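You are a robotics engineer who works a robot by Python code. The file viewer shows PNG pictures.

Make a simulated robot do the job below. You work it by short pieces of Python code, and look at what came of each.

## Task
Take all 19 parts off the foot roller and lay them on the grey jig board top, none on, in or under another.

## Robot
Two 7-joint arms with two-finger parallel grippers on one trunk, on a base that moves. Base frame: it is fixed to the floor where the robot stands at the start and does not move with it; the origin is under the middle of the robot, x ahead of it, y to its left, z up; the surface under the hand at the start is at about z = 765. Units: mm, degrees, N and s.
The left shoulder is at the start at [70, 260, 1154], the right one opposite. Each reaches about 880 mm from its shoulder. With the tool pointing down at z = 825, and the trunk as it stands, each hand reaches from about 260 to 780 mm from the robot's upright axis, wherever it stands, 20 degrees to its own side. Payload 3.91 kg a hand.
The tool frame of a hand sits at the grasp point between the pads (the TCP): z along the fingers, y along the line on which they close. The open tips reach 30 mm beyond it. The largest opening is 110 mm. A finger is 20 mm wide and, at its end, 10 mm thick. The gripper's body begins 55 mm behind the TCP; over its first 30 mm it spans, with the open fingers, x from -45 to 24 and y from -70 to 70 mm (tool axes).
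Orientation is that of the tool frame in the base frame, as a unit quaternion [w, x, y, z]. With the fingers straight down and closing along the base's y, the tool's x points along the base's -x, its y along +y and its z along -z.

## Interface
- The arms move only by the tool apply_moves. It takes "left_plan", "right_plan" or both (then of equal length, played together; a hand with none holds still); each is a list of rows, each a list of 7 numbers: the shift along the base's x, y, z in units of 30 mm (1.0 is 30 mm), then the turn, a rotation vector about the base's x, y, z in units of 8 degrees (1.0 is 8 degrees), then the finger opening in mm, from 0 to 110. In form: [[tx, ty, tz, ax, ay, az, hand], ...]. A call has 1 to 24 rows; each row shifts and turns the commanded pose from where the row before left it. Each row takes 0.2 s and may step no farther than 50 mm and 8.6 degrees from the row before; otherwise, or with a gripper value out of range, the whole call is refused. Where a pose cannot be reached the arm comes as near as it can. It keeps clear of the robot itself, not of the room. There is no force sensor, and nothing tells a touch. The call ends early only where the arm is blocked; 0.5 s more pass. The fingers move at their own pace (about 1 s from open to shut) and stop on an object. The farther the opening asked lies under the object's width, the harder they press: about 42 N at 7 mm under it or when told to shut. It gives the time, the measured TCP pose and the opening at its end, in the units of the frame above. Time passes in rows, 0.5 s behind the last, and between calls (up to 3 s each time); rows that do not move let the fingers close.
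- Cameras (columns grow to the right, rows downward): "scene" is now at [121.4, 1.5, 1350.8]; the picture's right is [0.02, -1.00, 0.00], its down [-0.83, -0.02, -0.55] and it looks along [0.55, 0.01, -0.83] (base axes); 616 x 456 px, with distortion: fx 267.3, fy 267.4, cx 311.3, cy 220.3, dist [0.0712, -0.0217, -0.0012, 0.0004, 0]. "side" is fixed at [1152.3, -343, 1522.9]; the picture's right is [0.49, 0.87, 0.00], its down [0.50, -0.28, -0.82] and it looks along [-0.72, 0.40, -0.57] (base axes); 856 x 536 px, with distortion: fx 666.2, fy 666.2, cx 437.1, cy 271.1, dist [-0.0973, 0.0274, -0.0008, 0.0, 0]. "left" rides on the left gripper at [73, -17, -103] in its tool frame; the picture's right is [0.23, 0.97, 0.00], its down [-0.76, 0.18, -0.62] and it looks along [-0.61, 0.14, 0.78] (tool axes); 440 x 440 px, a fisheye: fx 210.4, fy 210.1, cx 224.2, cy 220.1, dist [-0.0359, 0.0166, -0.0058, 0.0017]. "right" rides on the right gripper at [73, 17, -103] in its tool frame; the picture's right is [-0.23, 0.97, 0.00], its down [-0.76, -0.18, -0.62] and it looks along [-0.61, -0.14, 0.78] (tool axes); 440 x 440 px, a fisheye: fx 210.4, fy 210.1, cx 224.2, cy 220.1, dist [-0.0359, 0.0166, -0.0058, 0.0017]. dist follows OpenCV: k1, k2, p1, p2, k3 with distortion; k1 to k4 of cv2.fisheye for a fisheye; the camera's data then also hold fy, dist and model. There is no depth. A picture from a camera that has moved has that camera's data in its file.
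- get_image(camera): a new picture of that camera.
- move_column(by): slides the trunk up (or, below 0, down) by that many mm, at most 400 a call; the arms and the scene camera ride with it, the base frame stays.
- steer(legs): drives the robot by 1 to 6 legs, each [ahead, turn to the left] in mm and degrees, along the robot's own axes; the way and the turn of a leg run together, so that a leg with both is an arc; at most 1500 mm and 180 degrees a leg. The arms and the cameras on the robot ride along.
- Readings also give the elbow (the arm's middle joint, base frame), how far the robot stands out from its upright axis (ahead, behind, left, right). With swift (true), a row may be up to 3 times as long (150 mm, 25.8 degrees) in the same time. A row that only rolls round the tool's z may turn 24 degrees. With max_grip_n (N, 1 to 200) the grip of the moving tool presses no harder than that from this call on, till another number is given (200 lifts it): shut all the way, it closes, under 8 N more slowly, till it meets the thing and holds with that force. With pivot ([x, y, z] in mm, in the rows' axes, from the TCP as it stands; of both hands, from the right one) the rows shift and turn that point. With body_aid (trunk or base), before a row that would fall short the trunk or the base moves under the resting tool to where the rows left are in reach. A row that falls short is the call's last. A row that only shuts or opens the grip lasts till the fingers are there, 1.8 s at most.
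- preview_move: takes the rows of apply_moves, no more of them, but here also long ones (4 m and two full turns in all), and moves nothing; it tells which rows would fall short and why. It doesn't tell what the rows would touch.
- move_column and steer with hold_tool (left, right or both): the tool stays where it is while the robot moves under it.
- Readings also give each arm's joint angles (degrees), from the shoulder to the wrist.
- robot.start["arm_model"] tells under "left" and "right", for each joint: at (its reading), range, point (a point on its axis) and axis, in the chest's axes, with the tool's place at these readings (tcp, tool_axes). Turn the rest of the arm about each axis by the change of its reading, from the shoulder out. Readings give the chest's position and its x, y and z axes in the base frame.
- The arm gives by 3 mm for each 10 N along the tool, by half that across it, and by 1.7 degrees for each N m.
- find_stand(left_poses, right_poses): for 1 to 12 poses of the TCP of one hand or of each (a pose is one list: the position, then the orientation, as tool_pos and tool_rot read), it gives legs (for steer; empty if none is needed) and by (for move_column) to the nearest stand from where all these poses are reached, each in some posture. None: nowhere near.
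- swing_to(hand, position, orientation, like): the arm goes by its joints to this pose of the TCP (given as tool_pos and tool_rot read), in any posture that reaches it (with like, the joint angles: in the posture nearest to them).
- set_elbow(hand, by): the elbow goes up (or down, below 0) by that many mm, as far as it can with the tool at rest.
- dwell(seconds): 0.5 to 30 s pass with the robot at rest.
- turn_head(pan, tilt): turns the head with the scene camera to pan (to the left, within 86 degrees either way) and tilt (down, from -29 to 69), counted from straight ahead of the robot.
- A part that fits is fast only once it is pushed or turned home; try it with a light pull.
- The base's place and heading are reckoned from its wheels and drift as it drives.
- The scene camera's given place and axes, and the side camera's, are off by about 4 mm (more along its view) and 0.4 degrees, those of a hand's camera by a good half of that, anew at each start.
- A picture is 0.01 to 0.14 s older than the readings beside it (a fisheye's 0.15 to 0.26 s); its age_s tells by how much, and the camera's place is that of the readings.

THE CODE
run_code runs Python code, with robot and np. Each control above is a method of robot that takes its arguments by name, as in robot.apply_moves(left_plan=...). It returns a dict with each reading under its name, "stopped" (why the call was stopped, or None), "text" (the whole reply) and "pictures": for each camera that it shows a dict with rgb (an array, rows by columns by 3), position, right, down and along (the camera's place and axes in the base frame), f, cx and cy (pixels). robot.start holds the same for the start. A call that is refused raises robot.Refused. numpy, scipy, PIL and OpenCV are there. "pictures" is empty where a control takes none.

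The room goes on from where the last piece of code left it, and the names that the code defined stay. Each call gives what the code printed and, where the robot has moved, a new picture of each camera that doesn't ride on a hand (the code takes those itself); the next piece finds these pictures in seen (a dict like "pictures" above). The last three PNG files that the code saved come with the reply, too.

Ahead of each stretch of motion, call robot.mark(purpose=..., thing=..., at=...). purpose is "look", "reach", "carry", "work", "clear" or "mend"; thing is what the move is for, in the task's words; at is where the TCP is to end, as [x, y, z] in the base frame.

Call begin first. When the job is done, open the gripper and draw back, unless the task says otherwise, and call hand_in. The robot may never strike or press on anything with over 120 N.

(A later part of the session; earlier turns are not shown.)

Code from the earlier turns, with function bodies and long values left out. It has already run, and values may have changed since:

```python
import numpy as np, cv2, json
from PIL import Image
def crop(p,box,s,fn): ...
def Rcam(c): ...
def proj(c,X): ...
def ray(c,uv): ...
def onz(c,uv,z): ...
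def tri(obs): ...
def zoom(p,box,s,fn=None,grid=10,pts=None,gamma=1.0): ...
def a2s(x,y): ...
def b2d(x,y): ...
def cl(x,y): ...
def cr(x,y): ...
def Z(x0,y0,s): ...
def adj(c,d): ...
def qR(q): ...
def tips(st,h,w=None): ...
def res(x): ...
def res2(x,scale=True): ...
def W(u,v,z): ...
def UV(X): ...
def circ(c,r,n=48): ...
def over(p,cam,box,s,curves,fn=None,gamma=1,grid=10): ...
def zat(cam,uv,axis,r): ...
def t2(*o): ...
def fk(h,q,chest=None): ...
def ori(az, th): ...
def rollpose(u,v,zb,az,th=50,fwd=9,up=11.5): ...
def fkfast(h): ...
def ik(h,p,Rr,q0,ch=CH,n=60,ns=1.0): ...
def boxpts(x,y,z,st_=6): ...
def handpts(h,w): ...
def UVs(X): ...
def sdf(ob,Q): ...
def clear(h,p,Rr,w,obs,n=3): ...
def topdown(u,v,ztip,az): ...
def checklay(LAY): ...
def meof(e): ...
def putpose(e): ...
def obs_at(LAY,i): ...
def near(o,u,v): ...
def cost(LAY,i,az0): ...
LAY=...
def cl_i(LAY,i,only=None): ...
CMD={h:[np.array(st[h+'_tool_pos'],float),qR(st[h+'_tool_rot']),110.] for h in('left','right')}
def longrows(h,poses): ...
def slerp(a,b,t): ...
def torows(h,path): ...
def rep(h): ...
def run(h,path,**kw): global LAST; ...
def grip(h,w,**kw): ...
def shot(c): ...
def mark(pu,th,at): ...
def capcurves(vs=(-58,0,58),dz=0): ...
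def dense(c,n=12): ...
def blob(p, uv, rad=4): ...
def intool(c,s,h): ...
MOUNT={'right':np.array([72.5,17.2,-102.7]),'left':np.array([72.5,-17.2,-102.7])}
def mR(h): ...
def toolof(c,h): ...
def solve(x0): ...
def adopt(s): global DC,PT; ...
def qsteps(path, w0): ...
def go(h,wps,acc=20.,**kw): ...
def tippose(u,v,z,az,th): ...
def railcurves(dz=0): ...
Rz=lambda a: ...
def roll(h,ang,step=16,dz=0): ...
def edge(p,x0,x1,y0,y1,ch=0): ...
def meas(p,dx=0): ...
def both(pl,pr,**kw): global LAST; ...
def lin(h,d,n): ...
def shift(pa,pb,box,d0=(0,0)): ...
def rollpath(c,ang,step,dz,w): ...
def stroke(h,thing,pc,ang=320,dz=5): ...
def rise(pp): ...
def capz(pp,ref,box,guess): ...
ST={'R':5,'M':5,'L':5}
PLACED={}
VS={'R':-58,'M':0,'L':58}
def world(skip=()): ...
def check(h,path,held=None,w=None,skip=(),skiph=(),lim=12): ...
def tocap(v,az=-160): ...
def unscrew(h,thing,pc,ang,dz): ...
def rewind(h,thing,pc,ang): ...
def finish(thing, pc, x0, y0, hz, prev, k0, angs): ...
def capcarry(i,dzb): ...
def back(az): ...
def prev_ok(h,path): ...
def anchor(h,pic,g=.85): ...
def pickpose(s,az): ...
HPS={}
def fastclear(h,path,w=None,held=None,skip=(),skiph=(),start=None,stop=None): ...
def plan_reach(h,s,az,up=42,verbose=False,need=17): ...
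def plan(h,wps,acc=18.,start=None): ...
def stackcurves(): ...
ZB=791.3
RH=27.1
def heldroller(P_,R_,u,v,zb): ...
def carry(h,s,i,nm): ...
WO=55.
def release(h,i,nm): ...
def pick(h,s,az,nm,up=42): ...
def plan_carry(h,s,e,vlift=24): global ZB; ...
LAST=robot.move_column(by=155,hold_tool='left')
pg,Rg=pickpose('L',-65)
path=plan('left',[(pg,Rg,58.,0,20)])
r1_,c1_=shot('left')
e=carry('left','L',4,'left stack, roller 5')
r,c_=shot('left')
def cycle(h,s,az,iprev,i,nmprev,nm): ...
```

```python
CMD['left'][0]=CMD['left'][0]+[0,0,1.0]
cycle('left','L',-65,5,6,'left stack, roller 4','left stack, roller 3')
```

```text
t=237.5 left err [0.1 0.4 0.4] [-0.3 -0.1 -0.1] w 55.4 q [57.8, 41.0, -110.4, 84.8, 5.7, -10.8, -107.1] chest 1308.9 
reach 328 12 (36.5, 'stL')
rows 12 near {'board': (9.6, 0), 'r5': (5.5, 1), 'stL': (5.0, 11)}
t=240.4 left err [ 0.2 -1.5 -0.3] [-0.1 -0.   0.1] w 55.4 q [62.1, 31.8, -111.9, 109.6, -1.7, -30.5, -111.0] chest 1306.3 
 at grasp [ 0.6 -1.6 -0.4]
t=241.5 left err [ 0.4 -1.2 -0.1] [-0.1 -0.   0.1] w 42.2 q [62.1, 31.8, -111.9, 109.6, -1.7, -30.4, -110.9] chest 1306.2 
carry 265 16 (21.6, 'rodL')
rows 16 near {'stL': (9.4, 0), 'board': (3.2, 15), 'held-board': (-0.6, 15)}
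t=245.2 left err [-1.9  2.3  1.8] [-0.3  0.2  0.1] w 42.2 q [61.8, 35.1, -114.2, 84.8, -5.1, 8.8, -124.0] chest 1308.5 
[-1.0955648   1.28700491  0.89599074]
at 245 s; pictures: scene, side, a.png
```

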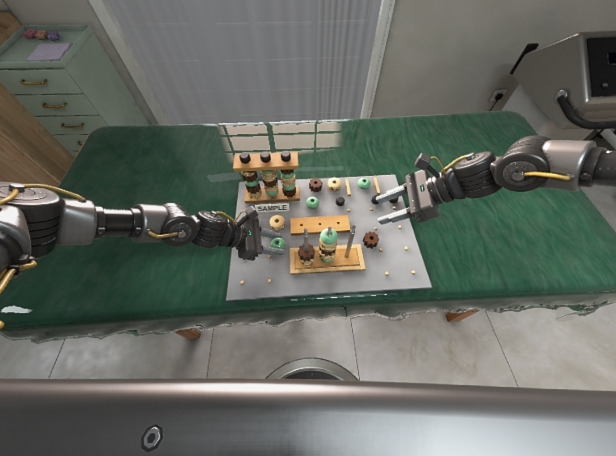

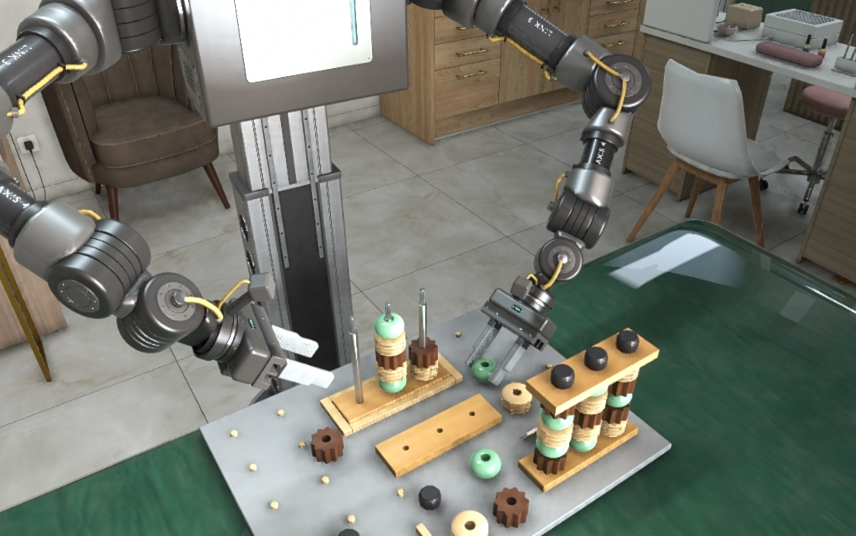

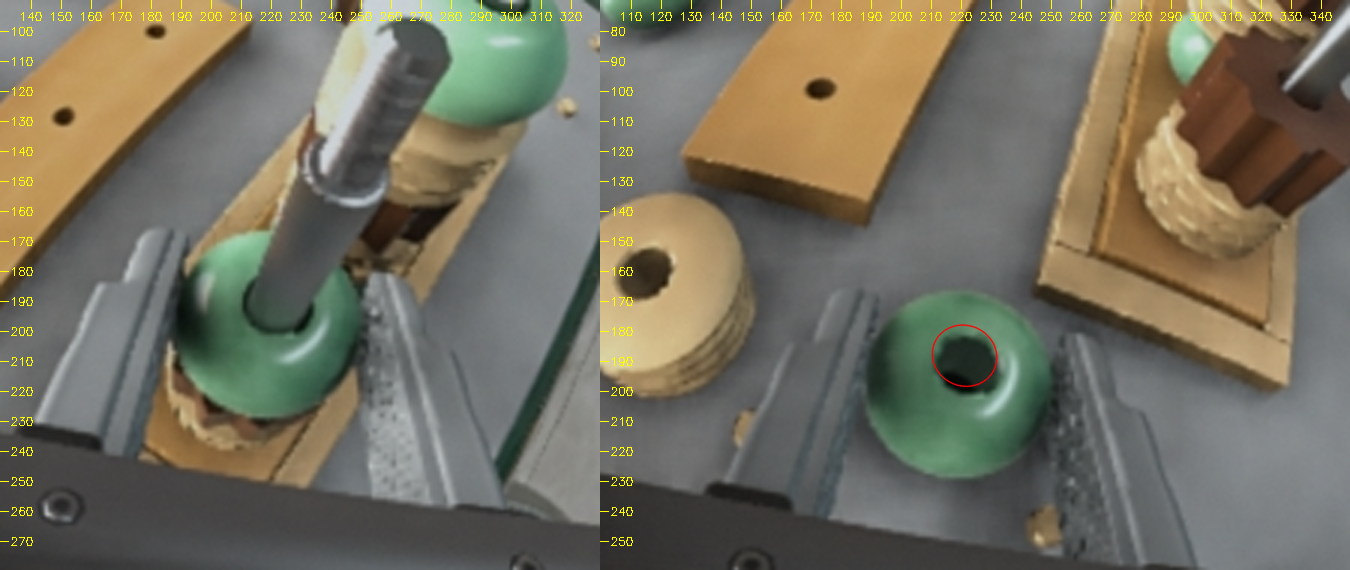

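```python
cycle('left','L',-65,6,7,'left stack, roller 3','left stack, roller 2')
```

```text
t=245.8 left err [-2.   2.   1.6] [-0.3  0.2  0.1] w 55.4 q [61.8, 35.1, -114.2, 84.8, -5.1, 8.8, -124.0] chest 1308.5 
reach 219 9 (30.3, 'stL')
rows 9 near {'board': (8.4, 0), 'r6': (5.6, 1), 'stL': (5.0, 8)}
t=248.1 left err [-2.   0.9 -0.5] [-0.1  0.2 -0.1] w 55.4 q [57.6, 31.5, -110.0, 105.4, -0.5, -27.9, -114.8] chest 1307.9 
 at grasp [-1.7  0.5 -0.9]
t=249.2 left err [-2.1  0.5 -0.3] [-0.1  0.2 -0.1] w 44.1 q [57.6, 31.4, -110.0, 105.4, -0.5, -27.9, -114.8] chest 1307.9 
carry 291 18 (25.2, 'rodL')
rows 18 near {'stL': (9.5, 0), 'board': (3.2, 17), 'held-board': (-0.6, 17)}
t=253.2 left err [-0.6 -0.   1.2] [-0.1  0.   0. ] w 44.1 q [57.8, 44.6, -111.7, 91.4, 0.4, 1.1, -122.0] chest 1308.3 
[-0.38950458 -0.99985062  1.13852786]
at 253 s; pictures: scene, side, a.png
```

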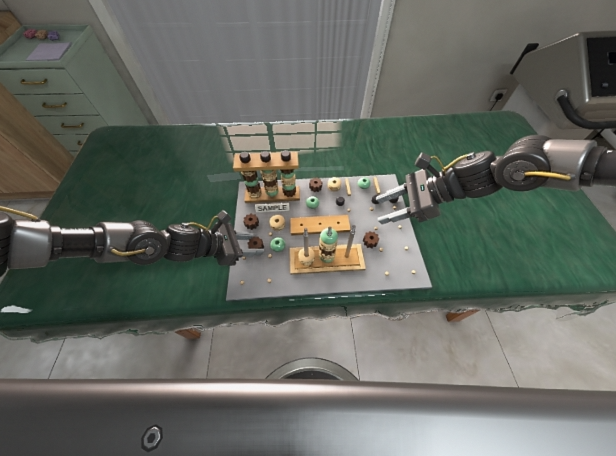

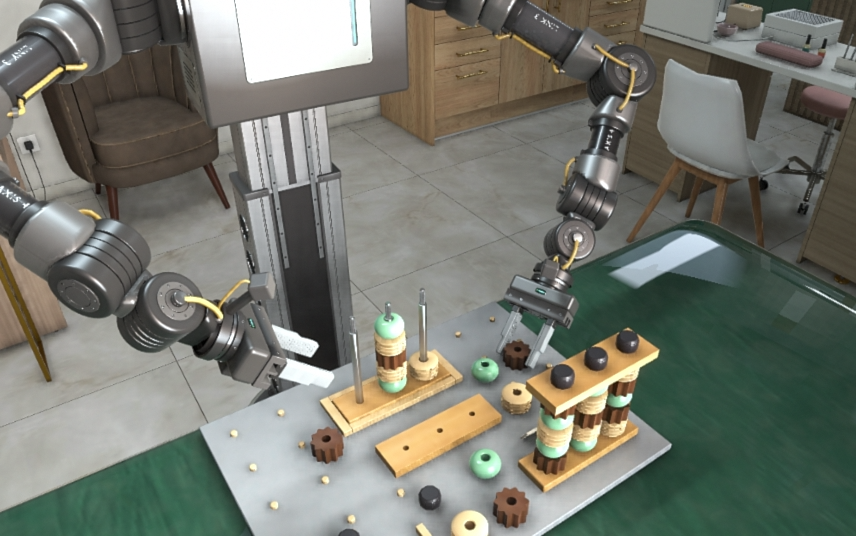

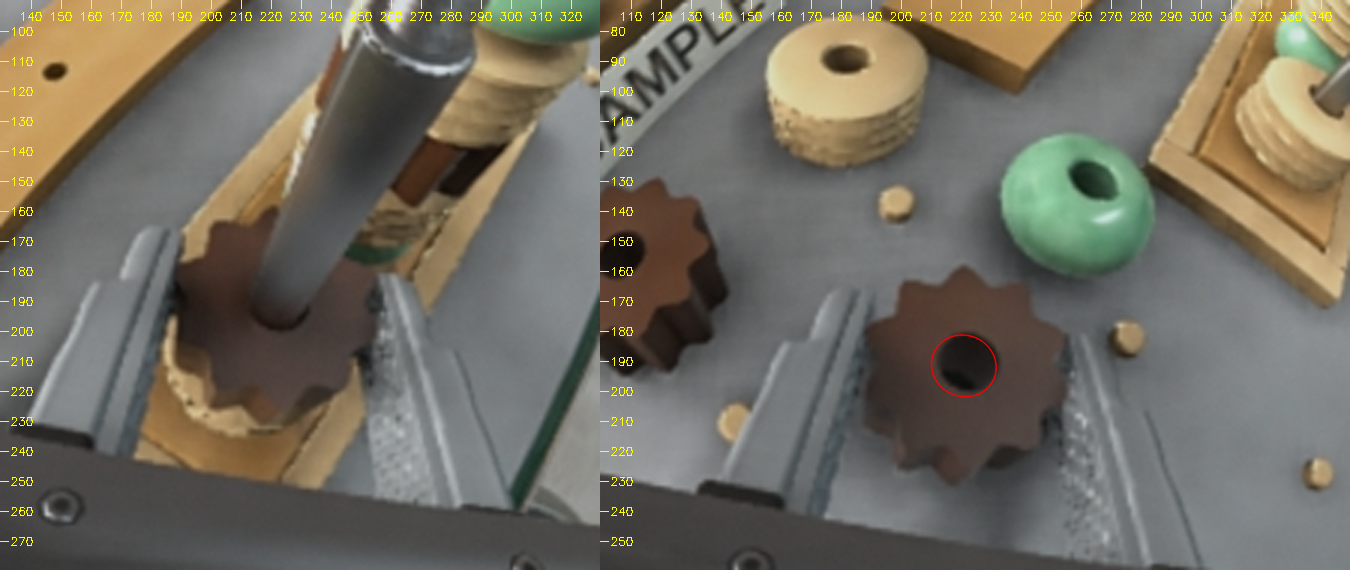

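```python
CMD['left'][0]=CMD['left'][0]+[-.7,0,0]
cycle('left','L',-65,7,8,'left stack, roller 2','left stack, roller 1')
```

```text
t=253.7 left err [ 0.4 -0.8 -0.2] [-0.1  0.   0. ] w 55.2 q [57.6, 44.5, -111.7, 91.2, 0.5, 1.1, -122.1] chest 1308.1 
reach 249 10 (45.5, 'stL')
rows 10 near {'board': (8.4, 0), 'r7': (4.9, 1), 'stL': (5.0, 9), 'base': (4.1, 9), 'nest': (7.6, 9)}
t=256.2 left err [0.3 0.  0.6] [-0.   0.1 -0.2] w 55.2 q [53.8, 30.6, -108.5, 100.7, 0.5, -25.1, -118.0] chest 1307.6 
 at grasp [0.6 0.3 0.2]
t=257.2 left err [ 0.3 -0.2  0.5] [-0.   0.1 -0.3] w 44.4 q [54.1, 30.4, -109.1, 100.4, 1.0, -24.9, -117.8] chest 1308.9 
carry 288 19 (24.1, 'rodL')
rows 19 near {'held-nest': (9.5, 0), 'base': (9.8, 0), 'board': (3.2, 18), 'held-board': (-0.6, 18)}
t=261.4 left err [0.3 0.  1.4] [-0.3 -0.3 -0.1] w 44.4 q [46.5, 50.5, -109.0, 106.9, 10.5, -16.7, -127.7] chest 1308.6 
[-0.36961251  1.05401255  1.50440094]
at 261 s; pictures: scene, side, a.png
```

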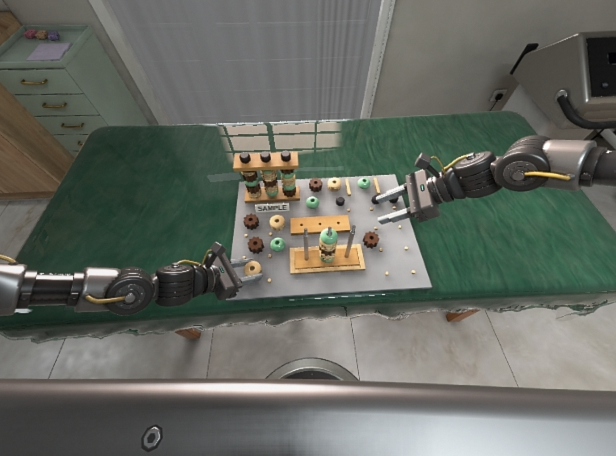

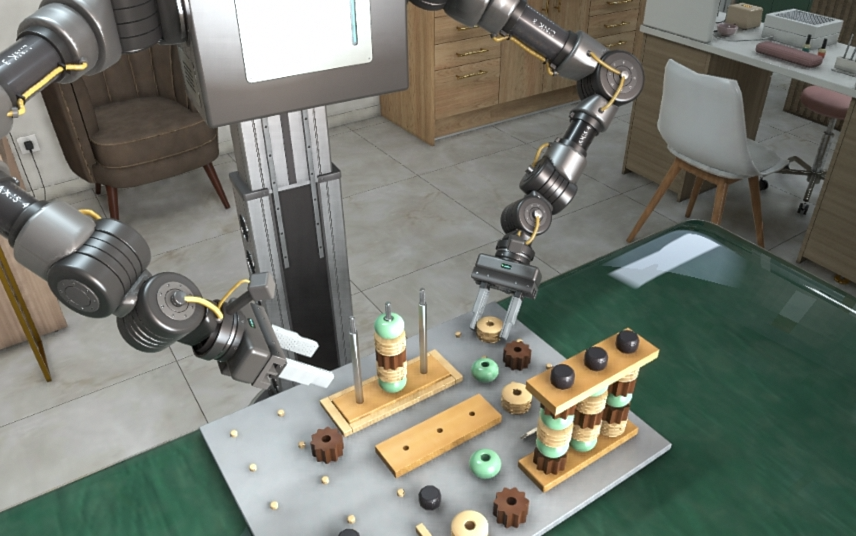

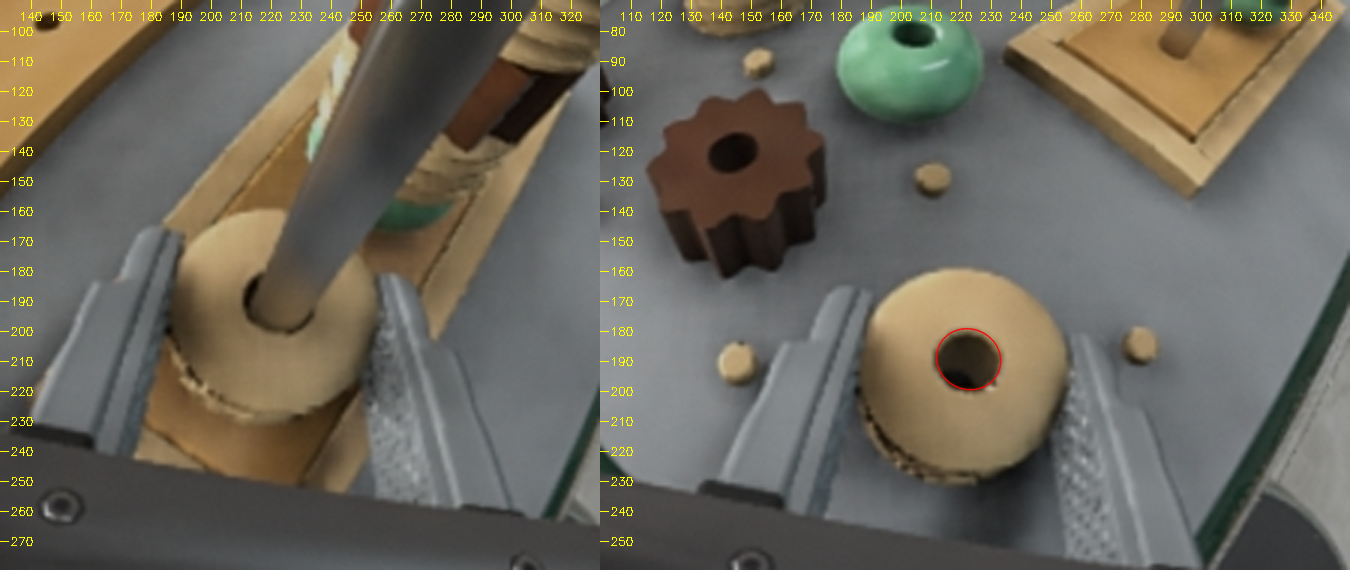

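```python
release('left',8,'left stack, roller 1')
c=CMD['left'];pw=W(-20,300,960)
path=plan('left',[(c[0]+[0,0,60],c[1],WO,28,26),(pw,c[1],WO,0,38)]);check('left',path);prev_ok('left',path)
mark('clear','left stack, roller 1',pw);run('left',path)
_world=world
def world(skip=()):
    o=_world(skip)
    for k,v in VS.items():
        if 'rod'+k in o: o['rod'+k]=('c',0,v,6,791,956)
    return o
path,full,(pg,Rg)=plan_reach('right','M',12,up=0,need=12)
check('right',full);print([UV(x[0]).round(0).tolist() for x in full]);prev_ok('right',full+[(pg+[0,0,92],Rg,WO)])
```

```text
t=262.0 left err [ 0.  -0.1 -1.3] [-0.3  0.3 -0.1] w 55.4 q [46.6, 50.4, -109.0, 106.6, 10.0, -16.5, -127.1] chest 1308.4 
rows 7 near {'board': (9.0, 0), 'r8': (6.0, 0)}
t=263.8 left err [-1.6  0.7 -0.9] [-0.3  0.3 -0.1] w 55.4 q [64.8, 71.6, -105.5, 126.3, -9.2, -13.4, -116.1] chest 1308.4 
reach 263 15 (18.1, 'rodR')
rows 15 near {'rodR': (7.1, 14), 'stM': (5.3, 13)}
[[45.0, -148.0, 967.0], [41.0, -141.0, 976.0], [35.0, -130.0, 986.0], [28.0, -118.0, 995.0], [21.0, -105.0, 1000.0], [13.0, -91.0, 1004.0], [5.0, -77.0, 1005.0], [-4.0, -62.0, 1005.0], [-13.0, -46.0, 1003.0], [-22.0, -30.0, 1002.0], [-29.0, -16.0, 997.0], [-28.0, -6.0, 978.0], [-23.0, -5.0, 959.0], [-17.0, -4.0, 941.0], [-14.0, -3.0, 930.0]]
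Traceback (most recent call last):
  File "code73", line 13, in <module>
    check('right',full);print([UV(x[0]).round(0).tolist() for x in full]);prev_ok('right',full+[(pg+[0,0,92],Rg,WO)])
                                                                          ~~~~~~~^^^^^^^^^^^^^^^^^^^^^^^^^^^^^^^^^^^^
  File "code48", line 5, in prev_ok
    assert txt.startswith('every'),txt
           ~~~~~~~~~~~~~~^^^^^^^^^
AssertionError: right hand would fall short: row 10, 11, 12 (row 10: the arm can't take that pose from this posture; short by 6.0 mm and 2.0 degrees; another posture of the arm reaches the last pose; with body_aid the robot looks for a place from which the rows are in reach)
at 264 s; pictures: scene, side
```

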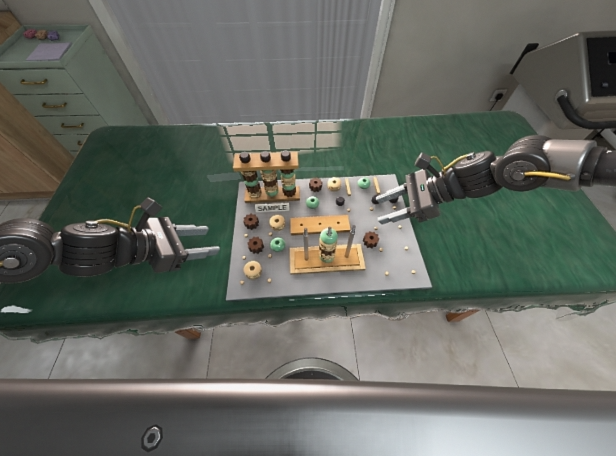

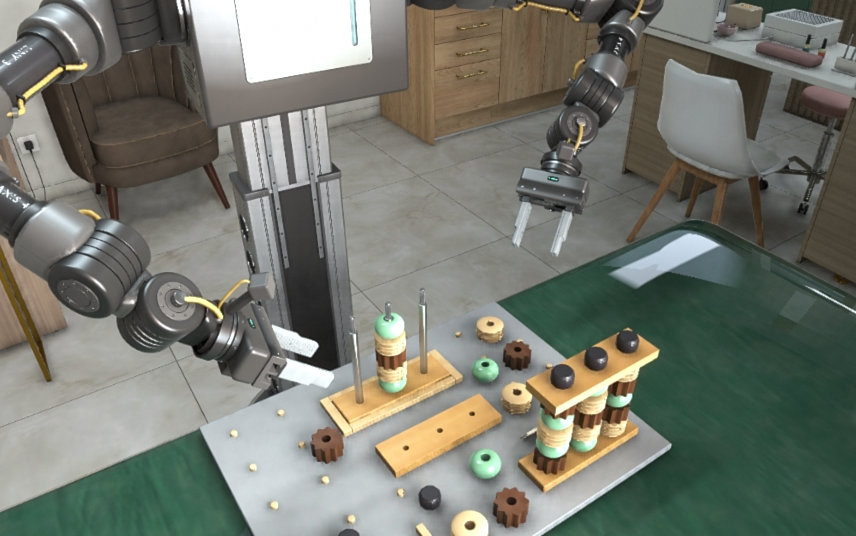

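```python
def pv(h,poses):
    t=robot.preview_move(**{h+'_plan':longrows(h,poses)})['text'];return 'ok' if t.startswith('every') else t[:170]
for th in(50,45,40):
  for az in(12,20):
    Rg=ori(az,th);c=CMD['right']
    g=lambda zb,b=0:rollpose(0,0,zb,az,th)[0]+b*back(az)
    ps=[(c[0]*.6+g(975,20)*.4+[0,0,15],slerp(c[1],Rg,.4)),(c[0]*.25+g(975,20)*.75+[0,0,8],slerp(c[1],Rg,.75)),(g(970,15),Rg),(g(900),Rg),(g(950),Rg),(g(992),Rg),(g(900),Rg),(g(840,60),Rg),(g(791),Rg),(g(850),Rg),(g(920),Rg),(g(992),Rg)]
    print(th,az,pv('right',ps))
```

```text
50 12 right hand would fall short: row 3, 8 (row 3: the arm can't take that pose from this posture; short by 24.0 mm and 11.0 degrees; another posture of the arm reaches the la
50 20 right hand would fall short: row 3, 9, 10, 11 (row 3: the arm can't take that pose from this posture; short by 17.0 mm and 6.0 degrees; another posture of the arm reaches
45 12 right hand would fall short: row 8 (row 8: joint 3, 5 at its end (1 is at the shoulder); short by 19.0 mm and 0.0 degrees; another posture of the arm reaches the last pos
45 20 right hand would fall short: row 9 (row 9: joint 3 at its end (1 is at the shoulder); short by 71.0 mm and 0.0 degrees; another posture of the arm reaches the last pose; 
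40 12 ok
40 20 ok
at 264 s; pictures: scene, side
```

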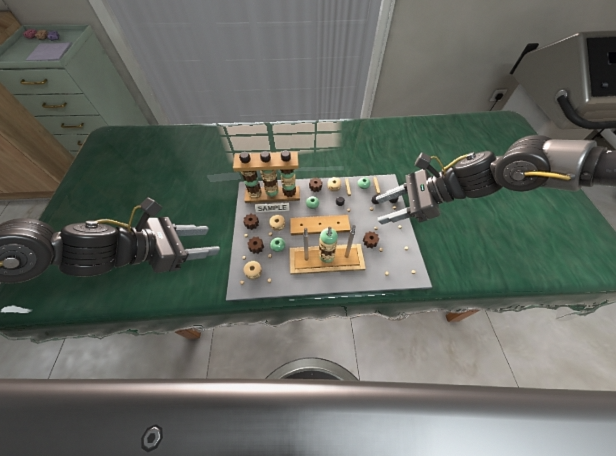

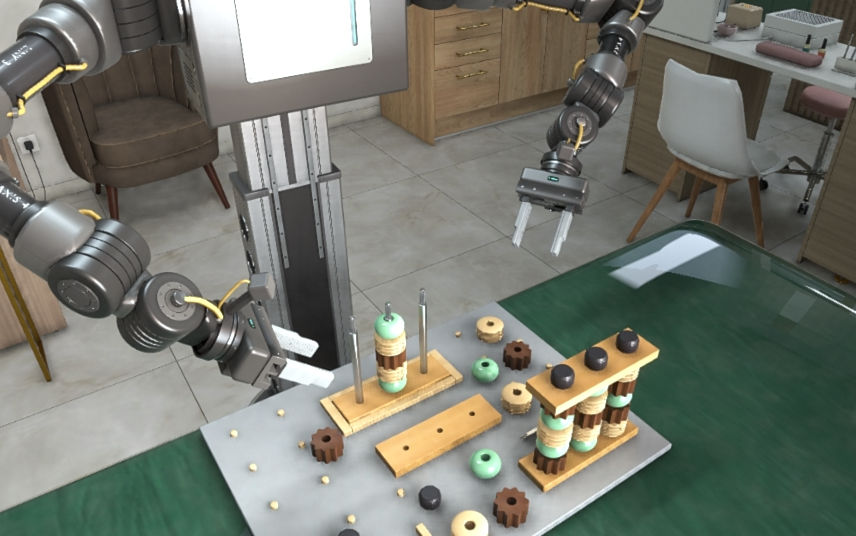

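```python
def handpts(h,w):
    s=-1 if h=='left' else 1;w=w/2+1;L_=[]
    for a in(-1,1):
        L_+=[boxpts((-10,10),sorted((a*w,a*(w+9.5))),(0,30),4),boxpts((-10,10),sorted((a*w,a*(w+15))),(-55,0),5)]
    cam=MOUNT[h]+boxpts((-16,16),(-16,16),(-30,4),5)@mR(h)
    L_+=[boxpts((-24,24),(-72,72),(-85,-55),6),boxpts((-45,-24),(-22,22),(-100,-55),8),boxpts((-33,33),(-64,64),(-125,-85),8),cam,boxpts((35,75),(17*s-10,17*s+10),(-140,-118),8),boxpts((-45,45),(-45,45),(-235,-125),10)]
    return np.vstack(L_)
HPS.clear()
d,cd=shot('side');r,c_=shot('right');pt,Rt=toolof(r,'right')
zoom(d,(200,250,350,400),7,'a.png',pts=proj(cd,pt+Rt.apply(handpts('right',55)[::1][(lambda Q:(Q[:,0]>50))(handpts('right',55))])))
ch=np.array(LAST['chest position']);q0=np.array(LAST['right_joint angles'])
for i in(4,3,2,1,0):
    sv=dict(ST);ST['M']=i+1;ob={k:o for k,o in world().items() if k not in('stM','base','nest','board')};ST.update(sv);print('roller',i)
    for th in(25,30,35,40,45):
        row=[]
        for az in(12,18,24,30):
            P_,R_=rollpose(0,0,ZB+RH*i,az,th,fwd=7.5)
            cl_=min(clear('right',P_+[0,0,z],R_,55,ob,1)[0] for z in(0,20))
            q,e,m=ik('right',P_+[0,0,992-ZB-RH*i],R_,[60,20,-110,120,-20,-70,-80.],ch)
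            row.append(f'{cl_[0]:5.1f}{cl_[1][-1]} j6={q[5]:.0f} m{m:.0f}')
        print('  ',th,row)
```

```text
roller 4
   25 ['  7.2R j6=-25 m18', '  5.7R j6=-26 m19', '  3.5R j6=-26 m20', '  2.1R j6=-25 m21']
   30 ['  7.2R j6=-32 m17', '  5.7R j6=-33 m18', '  3.5R j6=-33 m19', '  0.7R j6=-33 m19']
   35 ['  7.2R j6=-39 m16', '  5.7R j6=-41 m16', '  3.5R j6=-41 m16', '  0.7R j6=-41 m16']
   40 ['  7.2R j6=-46 m14', '  5.7R j6=-48 m14', '  3.5R j6=-49 m14', '  0.7R j6=-49 m14']
   45 ['  7.3R j6=-52 m10', '  5.7R j6=-56 m12', '  3.5R j6=-58 m12', '  0.8R j6=-57 m12']
roller 3
   25 ['  7.2R j6=-25 m18', '  5.7R j6=-26 m19', '  3.5R j6=-26 m20', '  0.7R j6=-25 m21']
   30 ['  7.2R j6=-32 m17', '  5.7R j6=-33 m18', '  3.5R j6=-33 m19', '  0.7R j6=-33 m19']
   35 ['  7.2R j6=-39 m16', '  5.7R j6=-41 m16', '  3.5R j6=-41 m16', '  0.7R j6=-41 m16']
   40 ['  7.2R j6=-46 m14', '  5.7R j6=-48 m14', '  3.5R j6=-49 m14', '  0.7R j6=-49 m14']
   45 ['  7.3R j6=-52 m10', '  5.7R j6=-56 m12', '  3.5R j6=-58 m12', '  0.8R j6=-57 m12']
roller 2
   25 [' -3.3R j6=-25 m18', ' -4.8R j6=-26 m19', ' -4.8R j6=-26 m20', ' -3.7R j6=-25 m21']
   30 [' -2.5R j6=-32 m17', ' -4.6R j6=-33 m18', ' -4.6R j6=-33 m19', ' -3.6R j6=-33 m19']
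   35 ['  3.9R j6=-39 m16', ' -2.1R j6=-41 m16', ' -4.2R j6=-41 m16', ' -3.7R j6=-41 m16']
   40 ['  7.2R j6=-46 m14', '  4.9R j6=-48 m14', ' -0.7R j6=-49 m14', ' -3.8R j6=-49 m14']
   45 ['  7.3R j6=-52 m10', '  5.7R j6=-56 m12', '  3.5R j6=-58 m12', '  0.8R j6=-57 m12']
roller 1
   25 [' -4.9R j6=-25 m18', ' -5.2R j6=-26 m19', ' -4.8R j6=-26 m20', ' -3.7R j6=-25 m21']
   30 [' -2.5R j6=-32 m17', ' -4.6R j6=-33 m18', ' -4.9R j6=-33 m19', ' -3.8R j6=-33 m19']
   35 ['  3.9R j6=-39 m16', ' -2.1R j6=-41 m16', ' -4.2R j6=-41 m16', ' -3.7R j6=-41 m16']
   40 ['  7.2R j6=-46 m14', '  4.9R j6=-48 m14', ' -0.7R j6=-49 m14', ' -3.8R j6=-49 m14']
   45 ['  7.3R j6=-52 m10', '  5.7R j6=-56 m12', '  3.5R j6=-58 m12', '  0.8R j6=-57 m12']
roller 0
   25 [' -4.9R j6=-25 m18', ' -5.2R j6=-26 m19', ' -4.8R j6=-26 m20', ' -3.7R j6=-25 m21']
   30 [' -3.1M j6=-32 m17', ' -4.6R j6=-33 m18', ' -4.9R j6=-33 m19', ' -3.8R j6=-33 m19']
   35 [' -3.7M j6=-39 m16', ' -3.7M j6=-41 m16', ' -4.2R j6=-41 m16', ' -3.7M j6=-41 m16']
   40 [' -0.7M j6=-46 m14', ' -0.7M j6=-48 m14', ' -0.7M j6=-49 m14', ' -3.8R j6=-49 m14']
   45 ['  7.3R j6=-52 m10', '  5.7R j6=-56 m12', '  3.5R j6=-58 m12', '  0.8R j6=-57 m12']
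at 264 s; pictures: a.png
```

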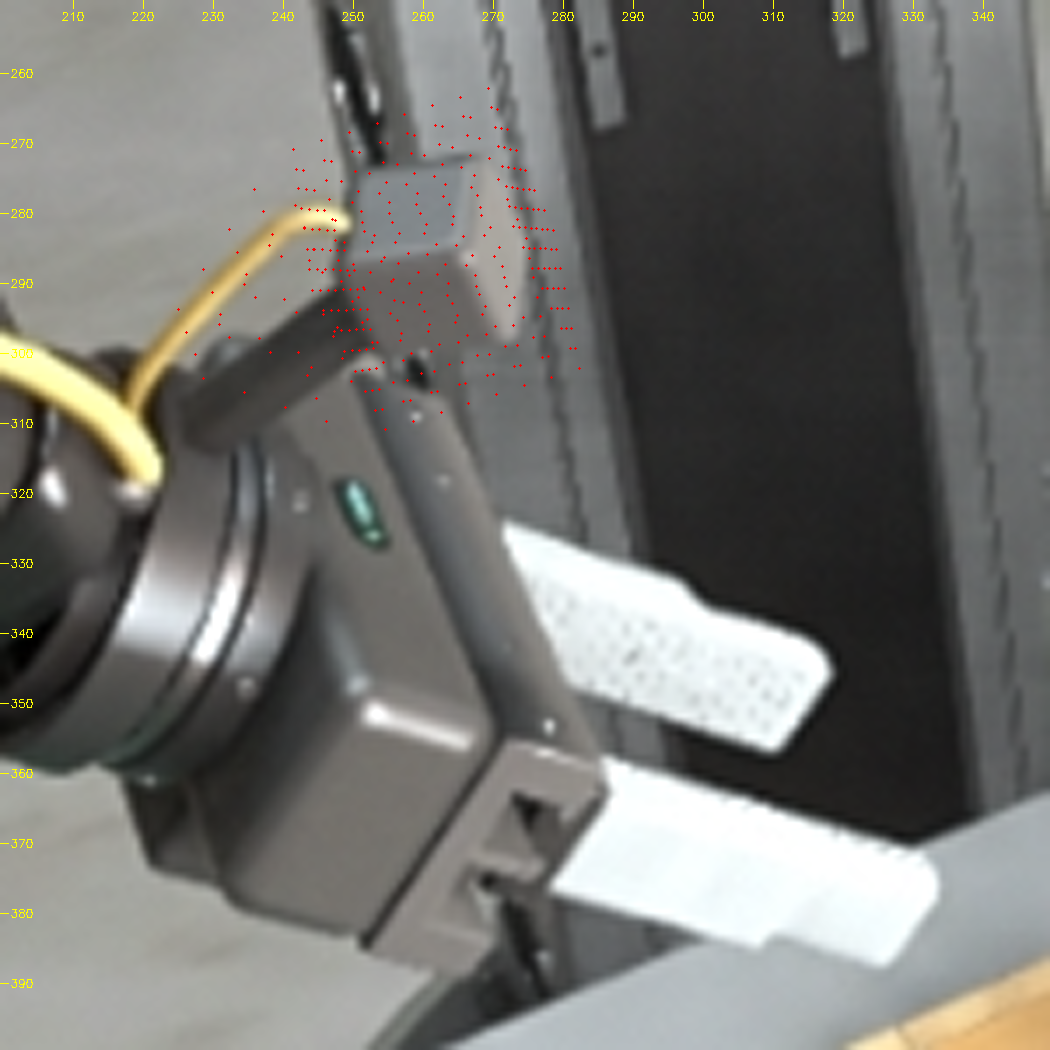

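```python
TH=35;FWD=7.5
_rp=rollpose
def rollpose(u,v,zb,az,th=None,fwd=None,up=11.5): return _rp(u,v,zb,az,TH if th is None else th,FWD if fwd is None else fwd,up)
def dry(h,s,az,i,up):
    path,full,(pg,Rg)=plan_reach(h,s,az,up=up,need=12);check(h,full)
    sv=list(CMD[h]);CMD[h]=[pg,Rg,0];ST[s]-=1
    try:
        p2,H=plan_carry(h,s,LAY[i]);check(h,p2,H,w=44,skiph=('rod'+s,'st'+s,'base'))
    finally: ST[s]+=1;CMD[h]=sv
    al=full+p2;idx=sorted(set(np.linspace(0,len(al)-1,23).round().astype(int).tolist()+[len(full)-1]))
    print(pv(h,[al[k][:2] for k in idx]));return full,p2
full,p2=dry('right','M',12,14,0)
q=np.array(LAST['right_joint angles'])
for x in (full+p2)[::2]:
    q,e,m=ik('right',x[0],x[1],q,ch,n=25,ns=.3);print(UV(x[0]).round(0),q.round(0),round(e))
```

```text
reach 257 15 (14.8, 'rodR')
rows 15 near {'rodR': (7.1, 14), 'stM': (5.3, 13)}
carry 361 17 (27.5, 'rodM')
rows 17 near {'stM': (11.4, 0), 'held-board': (-0.6, 16), 'board': (5.2, 16)}
ok
[  45. -148.  967.] [  81.   48. -111.   99.  -22.   18. -121.] 0
[  35. -131.  986.] [  81.   50. -108.  109.  -23.    3. -109.] 0
[  23. -106. 1000.] [  82.   48. -106.  119.  -27.  -16.  -93.] 0
[   8.  -79. 1005.] [  83.   41. -106.  126.  -35.  -35.  -71.] 0
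[  -9.  -49. 1004.] [  88.   27. -110.  130.  -52.  -48.  -34.] 0
[-24. -19. 999.] [  96.    5. -119.  130.  -70.  -48.   12.] 0
[-19.  -4. 964.] [  93.   -1. -123.  123.  -71.  -48.   18.] 0
[-10.  -2. 936.] [  89.    1. -123.  118.  -67.  -51.    9.] 0
[-10.  -2. 970.] [  94.    0. -122.  122.  -69.  -47.   15.] 0
[  -9.   -3. 1016.] [ 102.   -0. -120.  126.  -70.  -41.   19.] 0
[  33.  -30. 1016.] [  97.   17. -115.  121.  -54.  -39.  -22.] 0
[ 80. -61. 995.] [  92.   28. -113.  111.  -38.  -27.  -60.] 0
[127. -92. 952.] [  86.   30. -114.   94.  -29.   -9.  -86.] 0
[ 168. -118.  898.] [  81.   26. -116.   73.  -25.   10. -104.] 0
[ 198. -138.  847.] [  74.   18. -119.   48.  -23.   28. -115.] 0
[ 200. -139.  821.] [  71.   15. -119.   39.  -22.   32. -118.] 0
at 264 s; pictures: scene, side
```

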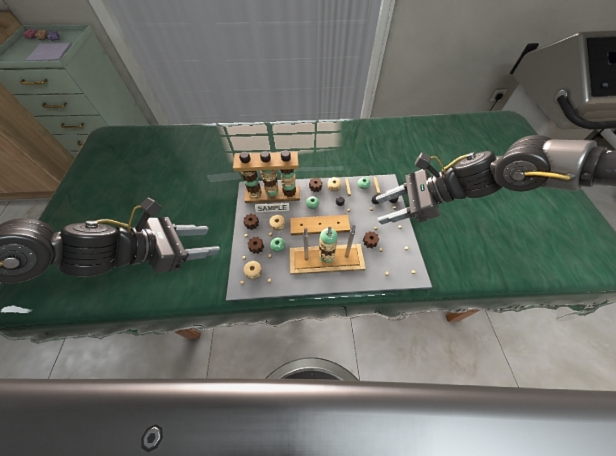

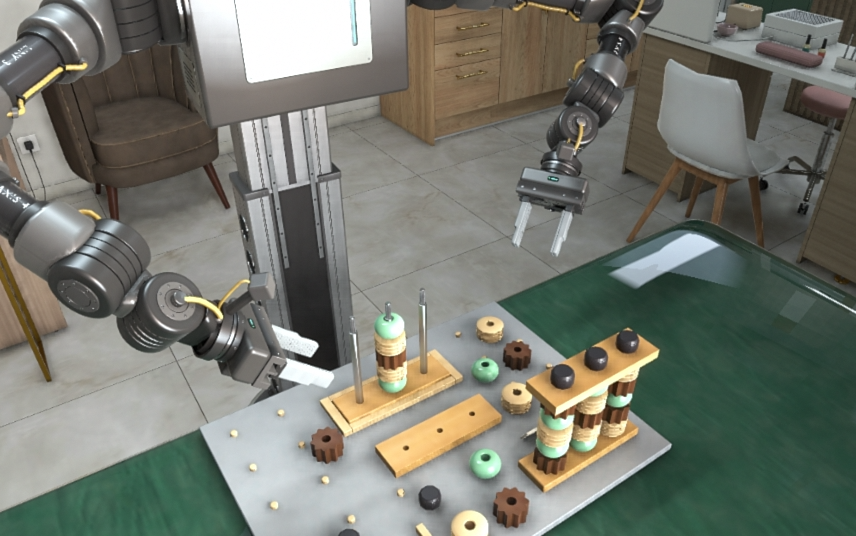

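```python
pg,Rg=pickpose('M',12);c=CMD['right']
gate=pg*[1,1,0]+14*back(12)+[0,0,1002]
path=plan('right',[(W(12,-85,1035),slerp(c[1],Rg,.55),WO,70,36),(gate,Rg,WO,0,32)])
path=[(a,b,WO) for a,b,_ in path]
check('right',path,lim=30);prev_ok('right',path)
mark('reach','middle stack, roller 5',pg)
run('right',path)
r,c_=shot('right');anchor('right',r,.6)
over(r,c_,(100,60,360,290),4,stackcurves(),'a.png')
```

```text
rows 14 near {'rodR': (19.3, 12), 'rodM': (26.1, 11), 'rodL': (29.7, 13)}
t=267.1 right err [ 0.6 -0.8  0.7] [ 0.4 -0.1 -0.1] w 54.8 q [99.4, -1.2, -120.5, 128.2, -72.9, -43.8, 23.7] chest 1306.7 
anchor [ 1.  -0.4  0.9] [ 0.3 -0.   0. ]
at 267 s; pictures: scene, side, a.png
```

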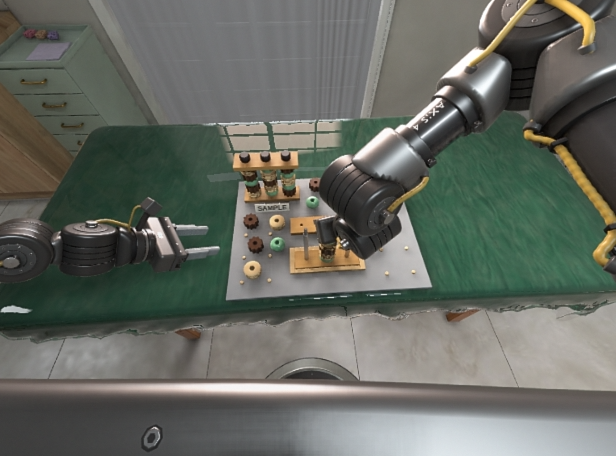

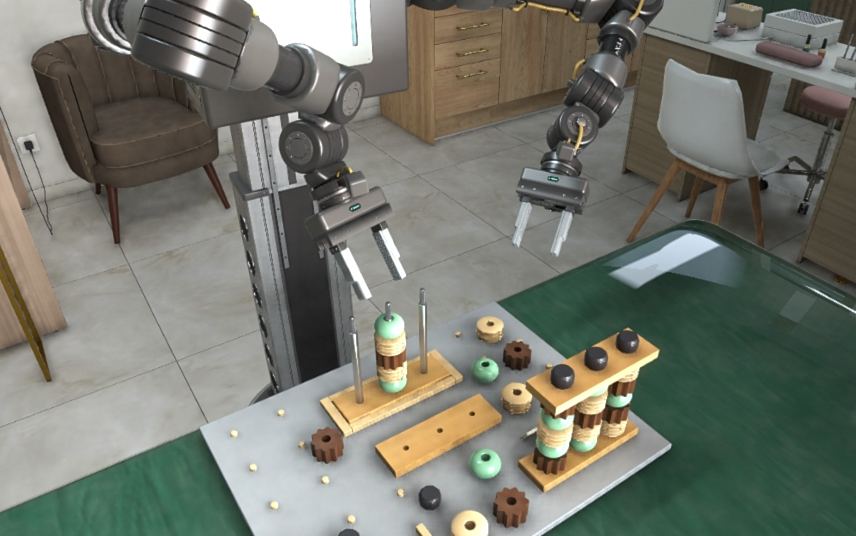

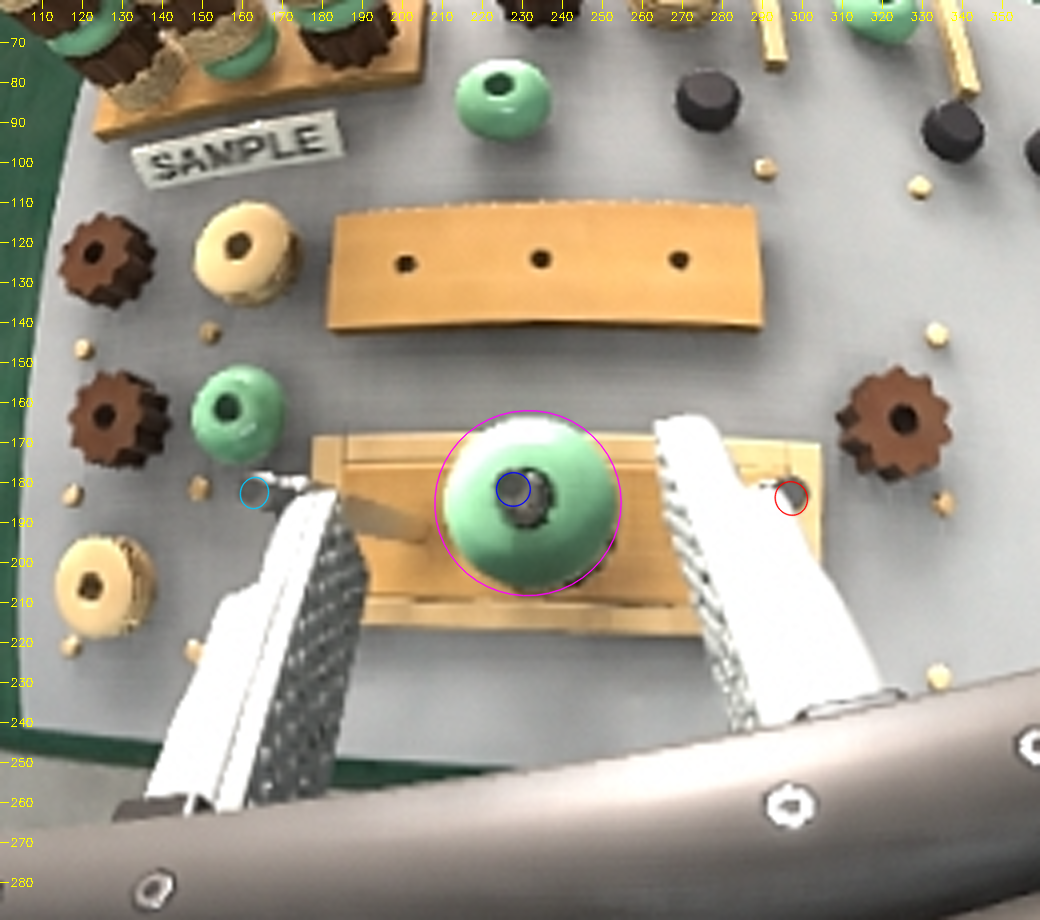

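```python
path=plan('right',[(pg,Rg,WO,0,20)]);check('right',path);prev_ok('right',path+[(pg+[0,0,92],Rg,WO)])
run('right',path);grip('right',0);assert 39<LAST['right_gripper_width']<47
r1_,c1_=shot('right')
e=carry('right','M',14,'middle stack, roller 5')
r,c_=shot('right');print(UV(toolof(r,'right')[0])-UV(CMD['right'][0]))
Image.fromarray(np.hstack([zoom(r1_,(130,90,330,280),4),over(r,c_,(110,90,330,280),4,[circ(W(e[2],e[3],777+RH),7)])])).save('a.png')
```

```text
rows 5 near {'rodR': (7.0, 3), 'stM': (5.2, 3)}
t=268.6 right err [-0.6  2.3 -0.9] [ 0.1 -0.1  0.2] w 54.8 q [89.7, 0.5, -124.3, 118.0, -64.8, -50.3, 9.8] chest 1305.8 
t=269.6 right err [ 0.3  2.  -0.2] [ 0.1 -0.1  0.2] w 41.9 q [89.8, 0.6, -124.2, 117.9, -64.7, -50.2, 9.6] chest 1305.8 
carry 361 17 (27.5, 'rodM')
rows 17 near {'stM': (11.4, 0), 'held-board': (-0.6, 16), 'board': (5.2, 16)}
t=273.4 right err [-1.   0.3  0.7] [ 0.3 -0.1  0.2] w 41.8 q [70.6, 13.7, -124.5, 38.5, -15.9, 33.6, -112.6] chest 1309.6 
[ 0.09896373 -0.48151904  0.02301504]
at 273 s; pictures: scene, side, a.png
```

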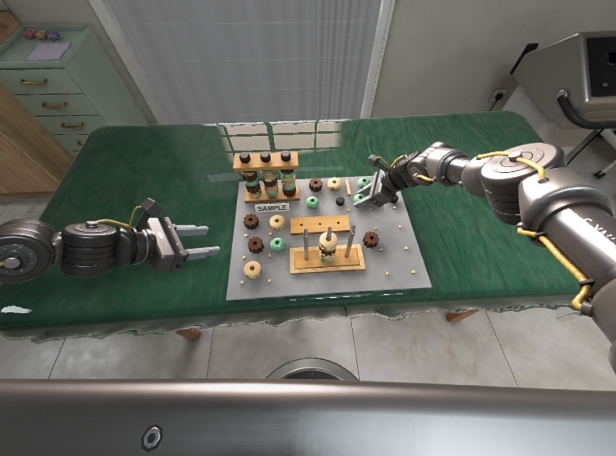

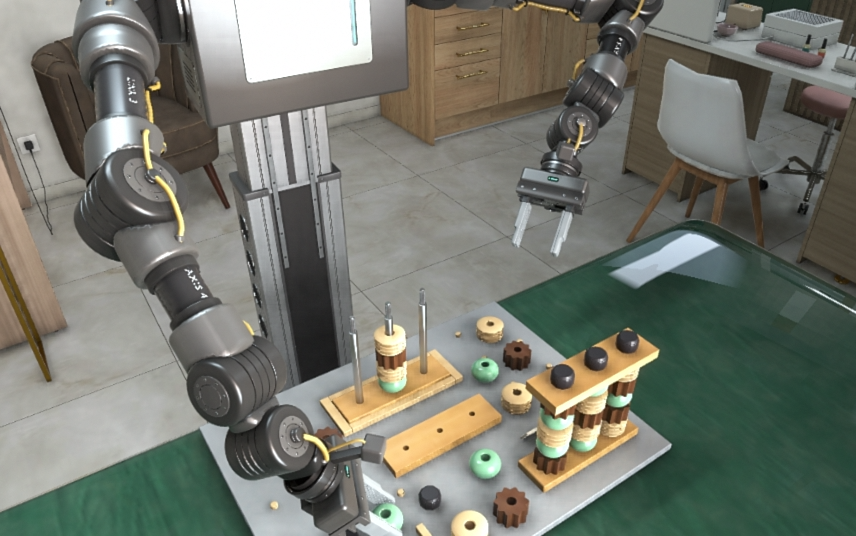

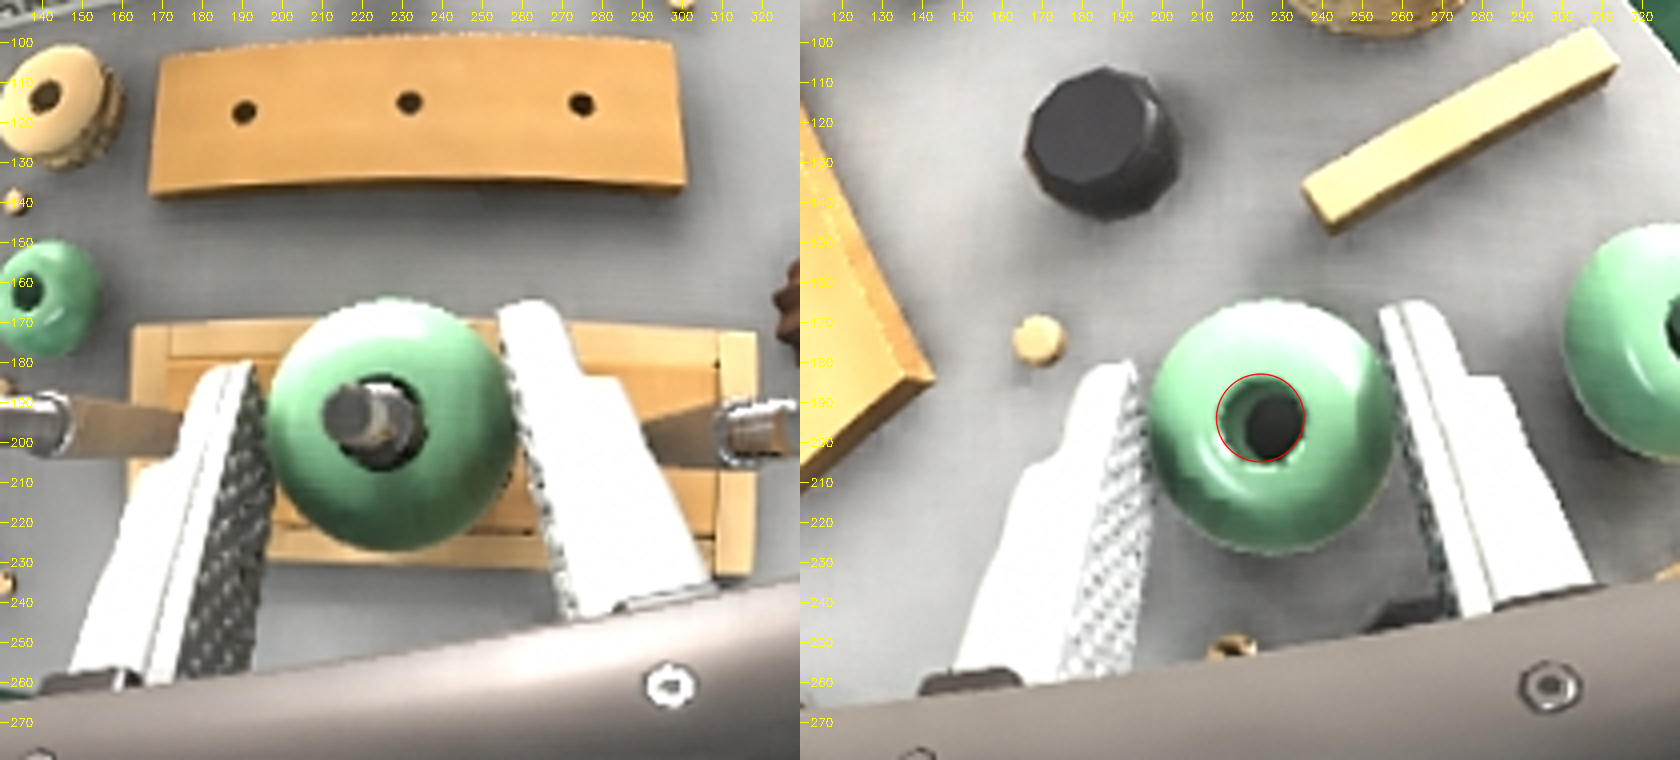

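```python
def reachM(az):
    c=CMD['right'];pg,Rg=pickpose('M',az);w0=c[0]+[0,0,55];gate=pg*[1,1,0]+8*back(az)+[0,0,1028];best=None
    for f in(.35,.5,.65):
        for z in(1000,1025,1045):
            pv_=w0+(gate-w0)*f;pv_[2]=z
            wps=[(w0,c[1],WO,28,26),(pv_,slerp(c[1],Rg,min(1,f+.2)),WO,90,36),(gate,Rg,WO,30,30),(pg,Rg,WO,0,22)]
            path=[(a,b,WO) for a,b,_ in plan('right',wps)]
            j=next(i for i,x in enumerate(path) if np.linalg.norm((x[0]-pg)[:2])<10)
            cl_=fastclear('right',path[2:j],start=path[1]);Ln=np.linalg.norm(np.diff([x[0] for x in path],axis=0),axis=1).sum()
            if cl_[0]>22 and(best is None or Ln<best[0]): best=(Ln,path,cl_)
    print('reach',round(best[0]),len(best[1]),best[2]);return best[1],pg,Rg
def pickM(nm,i,az=12):
    full,pg,Rg=reachM(az);wv=check('right',full)
    assert all(v[0]>3.5 for k,v in wv.items() if k not in('board','base')),wv
    sv=list(CMD['right']);CMD['right']=[pg,Rg,0];ST['M']-=1
    try: p2,H=plan_carry('right','M',LAY[i])
    finally: ST['M']+=1;CMD['right']=sv
    prev_ok('right',full)
    al=full+p2;idx=sorted(set(np.linspace(0,len(al)-1,23).round().astype(int).tolist()+[len(full)-1]))
    t=pv('right',[al[k][:2] for k in idx]);assert t=='ok',t
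    mark('reach',nm,pg);run('right',full)
    r,c_=shot('right');pt,Rt=toolof(r,'right');e=.5*(pt+np.array(LAST['right_tool_pos']))-CMD['right'][0];print(' at grasp',e.round(1))
    assert np.abs(e).max()<4,e
    grip('right',0);assert 39<LAST['right_gripper_width']<47
def cycleM(iprev,i,nmprev,nm):
    if 'r%d'%iprev not in PLACED: release('right',iprev,nmprev)
    pickM(nm,i);r1_,_=shot('right')
    e=carry('right','M',i,nm)
    r,c_=shot('right');print(UV(toolof(r,'right')[0])-UV(CMD['right'][0]))
    Image.fromarray(np.hstack([zoom(r1_,(110,90,350,280),3),over(r,c_,(100,70,350,260),3,[circ(W(e[2],e[3],777+RH),7)])])).save('a.png')
cycleM(14,15,'middle stack, roller 5','middle stack, roller 4')
```

```text
t=274.1 right err [-1.7  0.5  0.6] [ 0.3 -0.1  0.1] w 55.0 q [70.5, 13.8, -124.4, 38.8, -15.8, 33.2, -112.6] chest 1309.5 
reach 444 18 (34.4, 'rodM')
rows 18 near {'board': (11.1, 0), 'r14': (6.0, 0), 'rodR': (7.1, 17), 'stM': (5.3, 16)}
carry 331 16 (26.4, 'rodM')
t=278.2 right err [-1.2 -0.1  0.2] [-0.1  0.1  0.2] w 55.0 q [85.4, 1.8, -124.3, 114.9, -62.7, -53.1, 4.6] chest 1305.0 
 at grasp [-0.6 -0.3 -0.2]
t=279.1 right err [-1.   0.1  0.2] [-0.1  0.1  0.2] w 43.5 q [85.4, 1.8, -124.3, 114.8, -62.7, -53.0, 4.5] chest 1305.0 
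carry 331 16 (26.4, 'rodM')
rows 16 near {'stM': (11.7, 0), 'held-board': (-0.6, 15), 'board': (5.2, 15)}
t=282.8 right err [-0.2 -0.6  2.1] [-0.  -0.3  0.1] w 43.5 q [72.2, 28.7, -121.1, 80.1, -12.8, -10.8, -90.7] chest 1307.4 
[-0.46566176 -0.18262333  1.15485437]
at 283 s; pictures: scene, side, a.png
```

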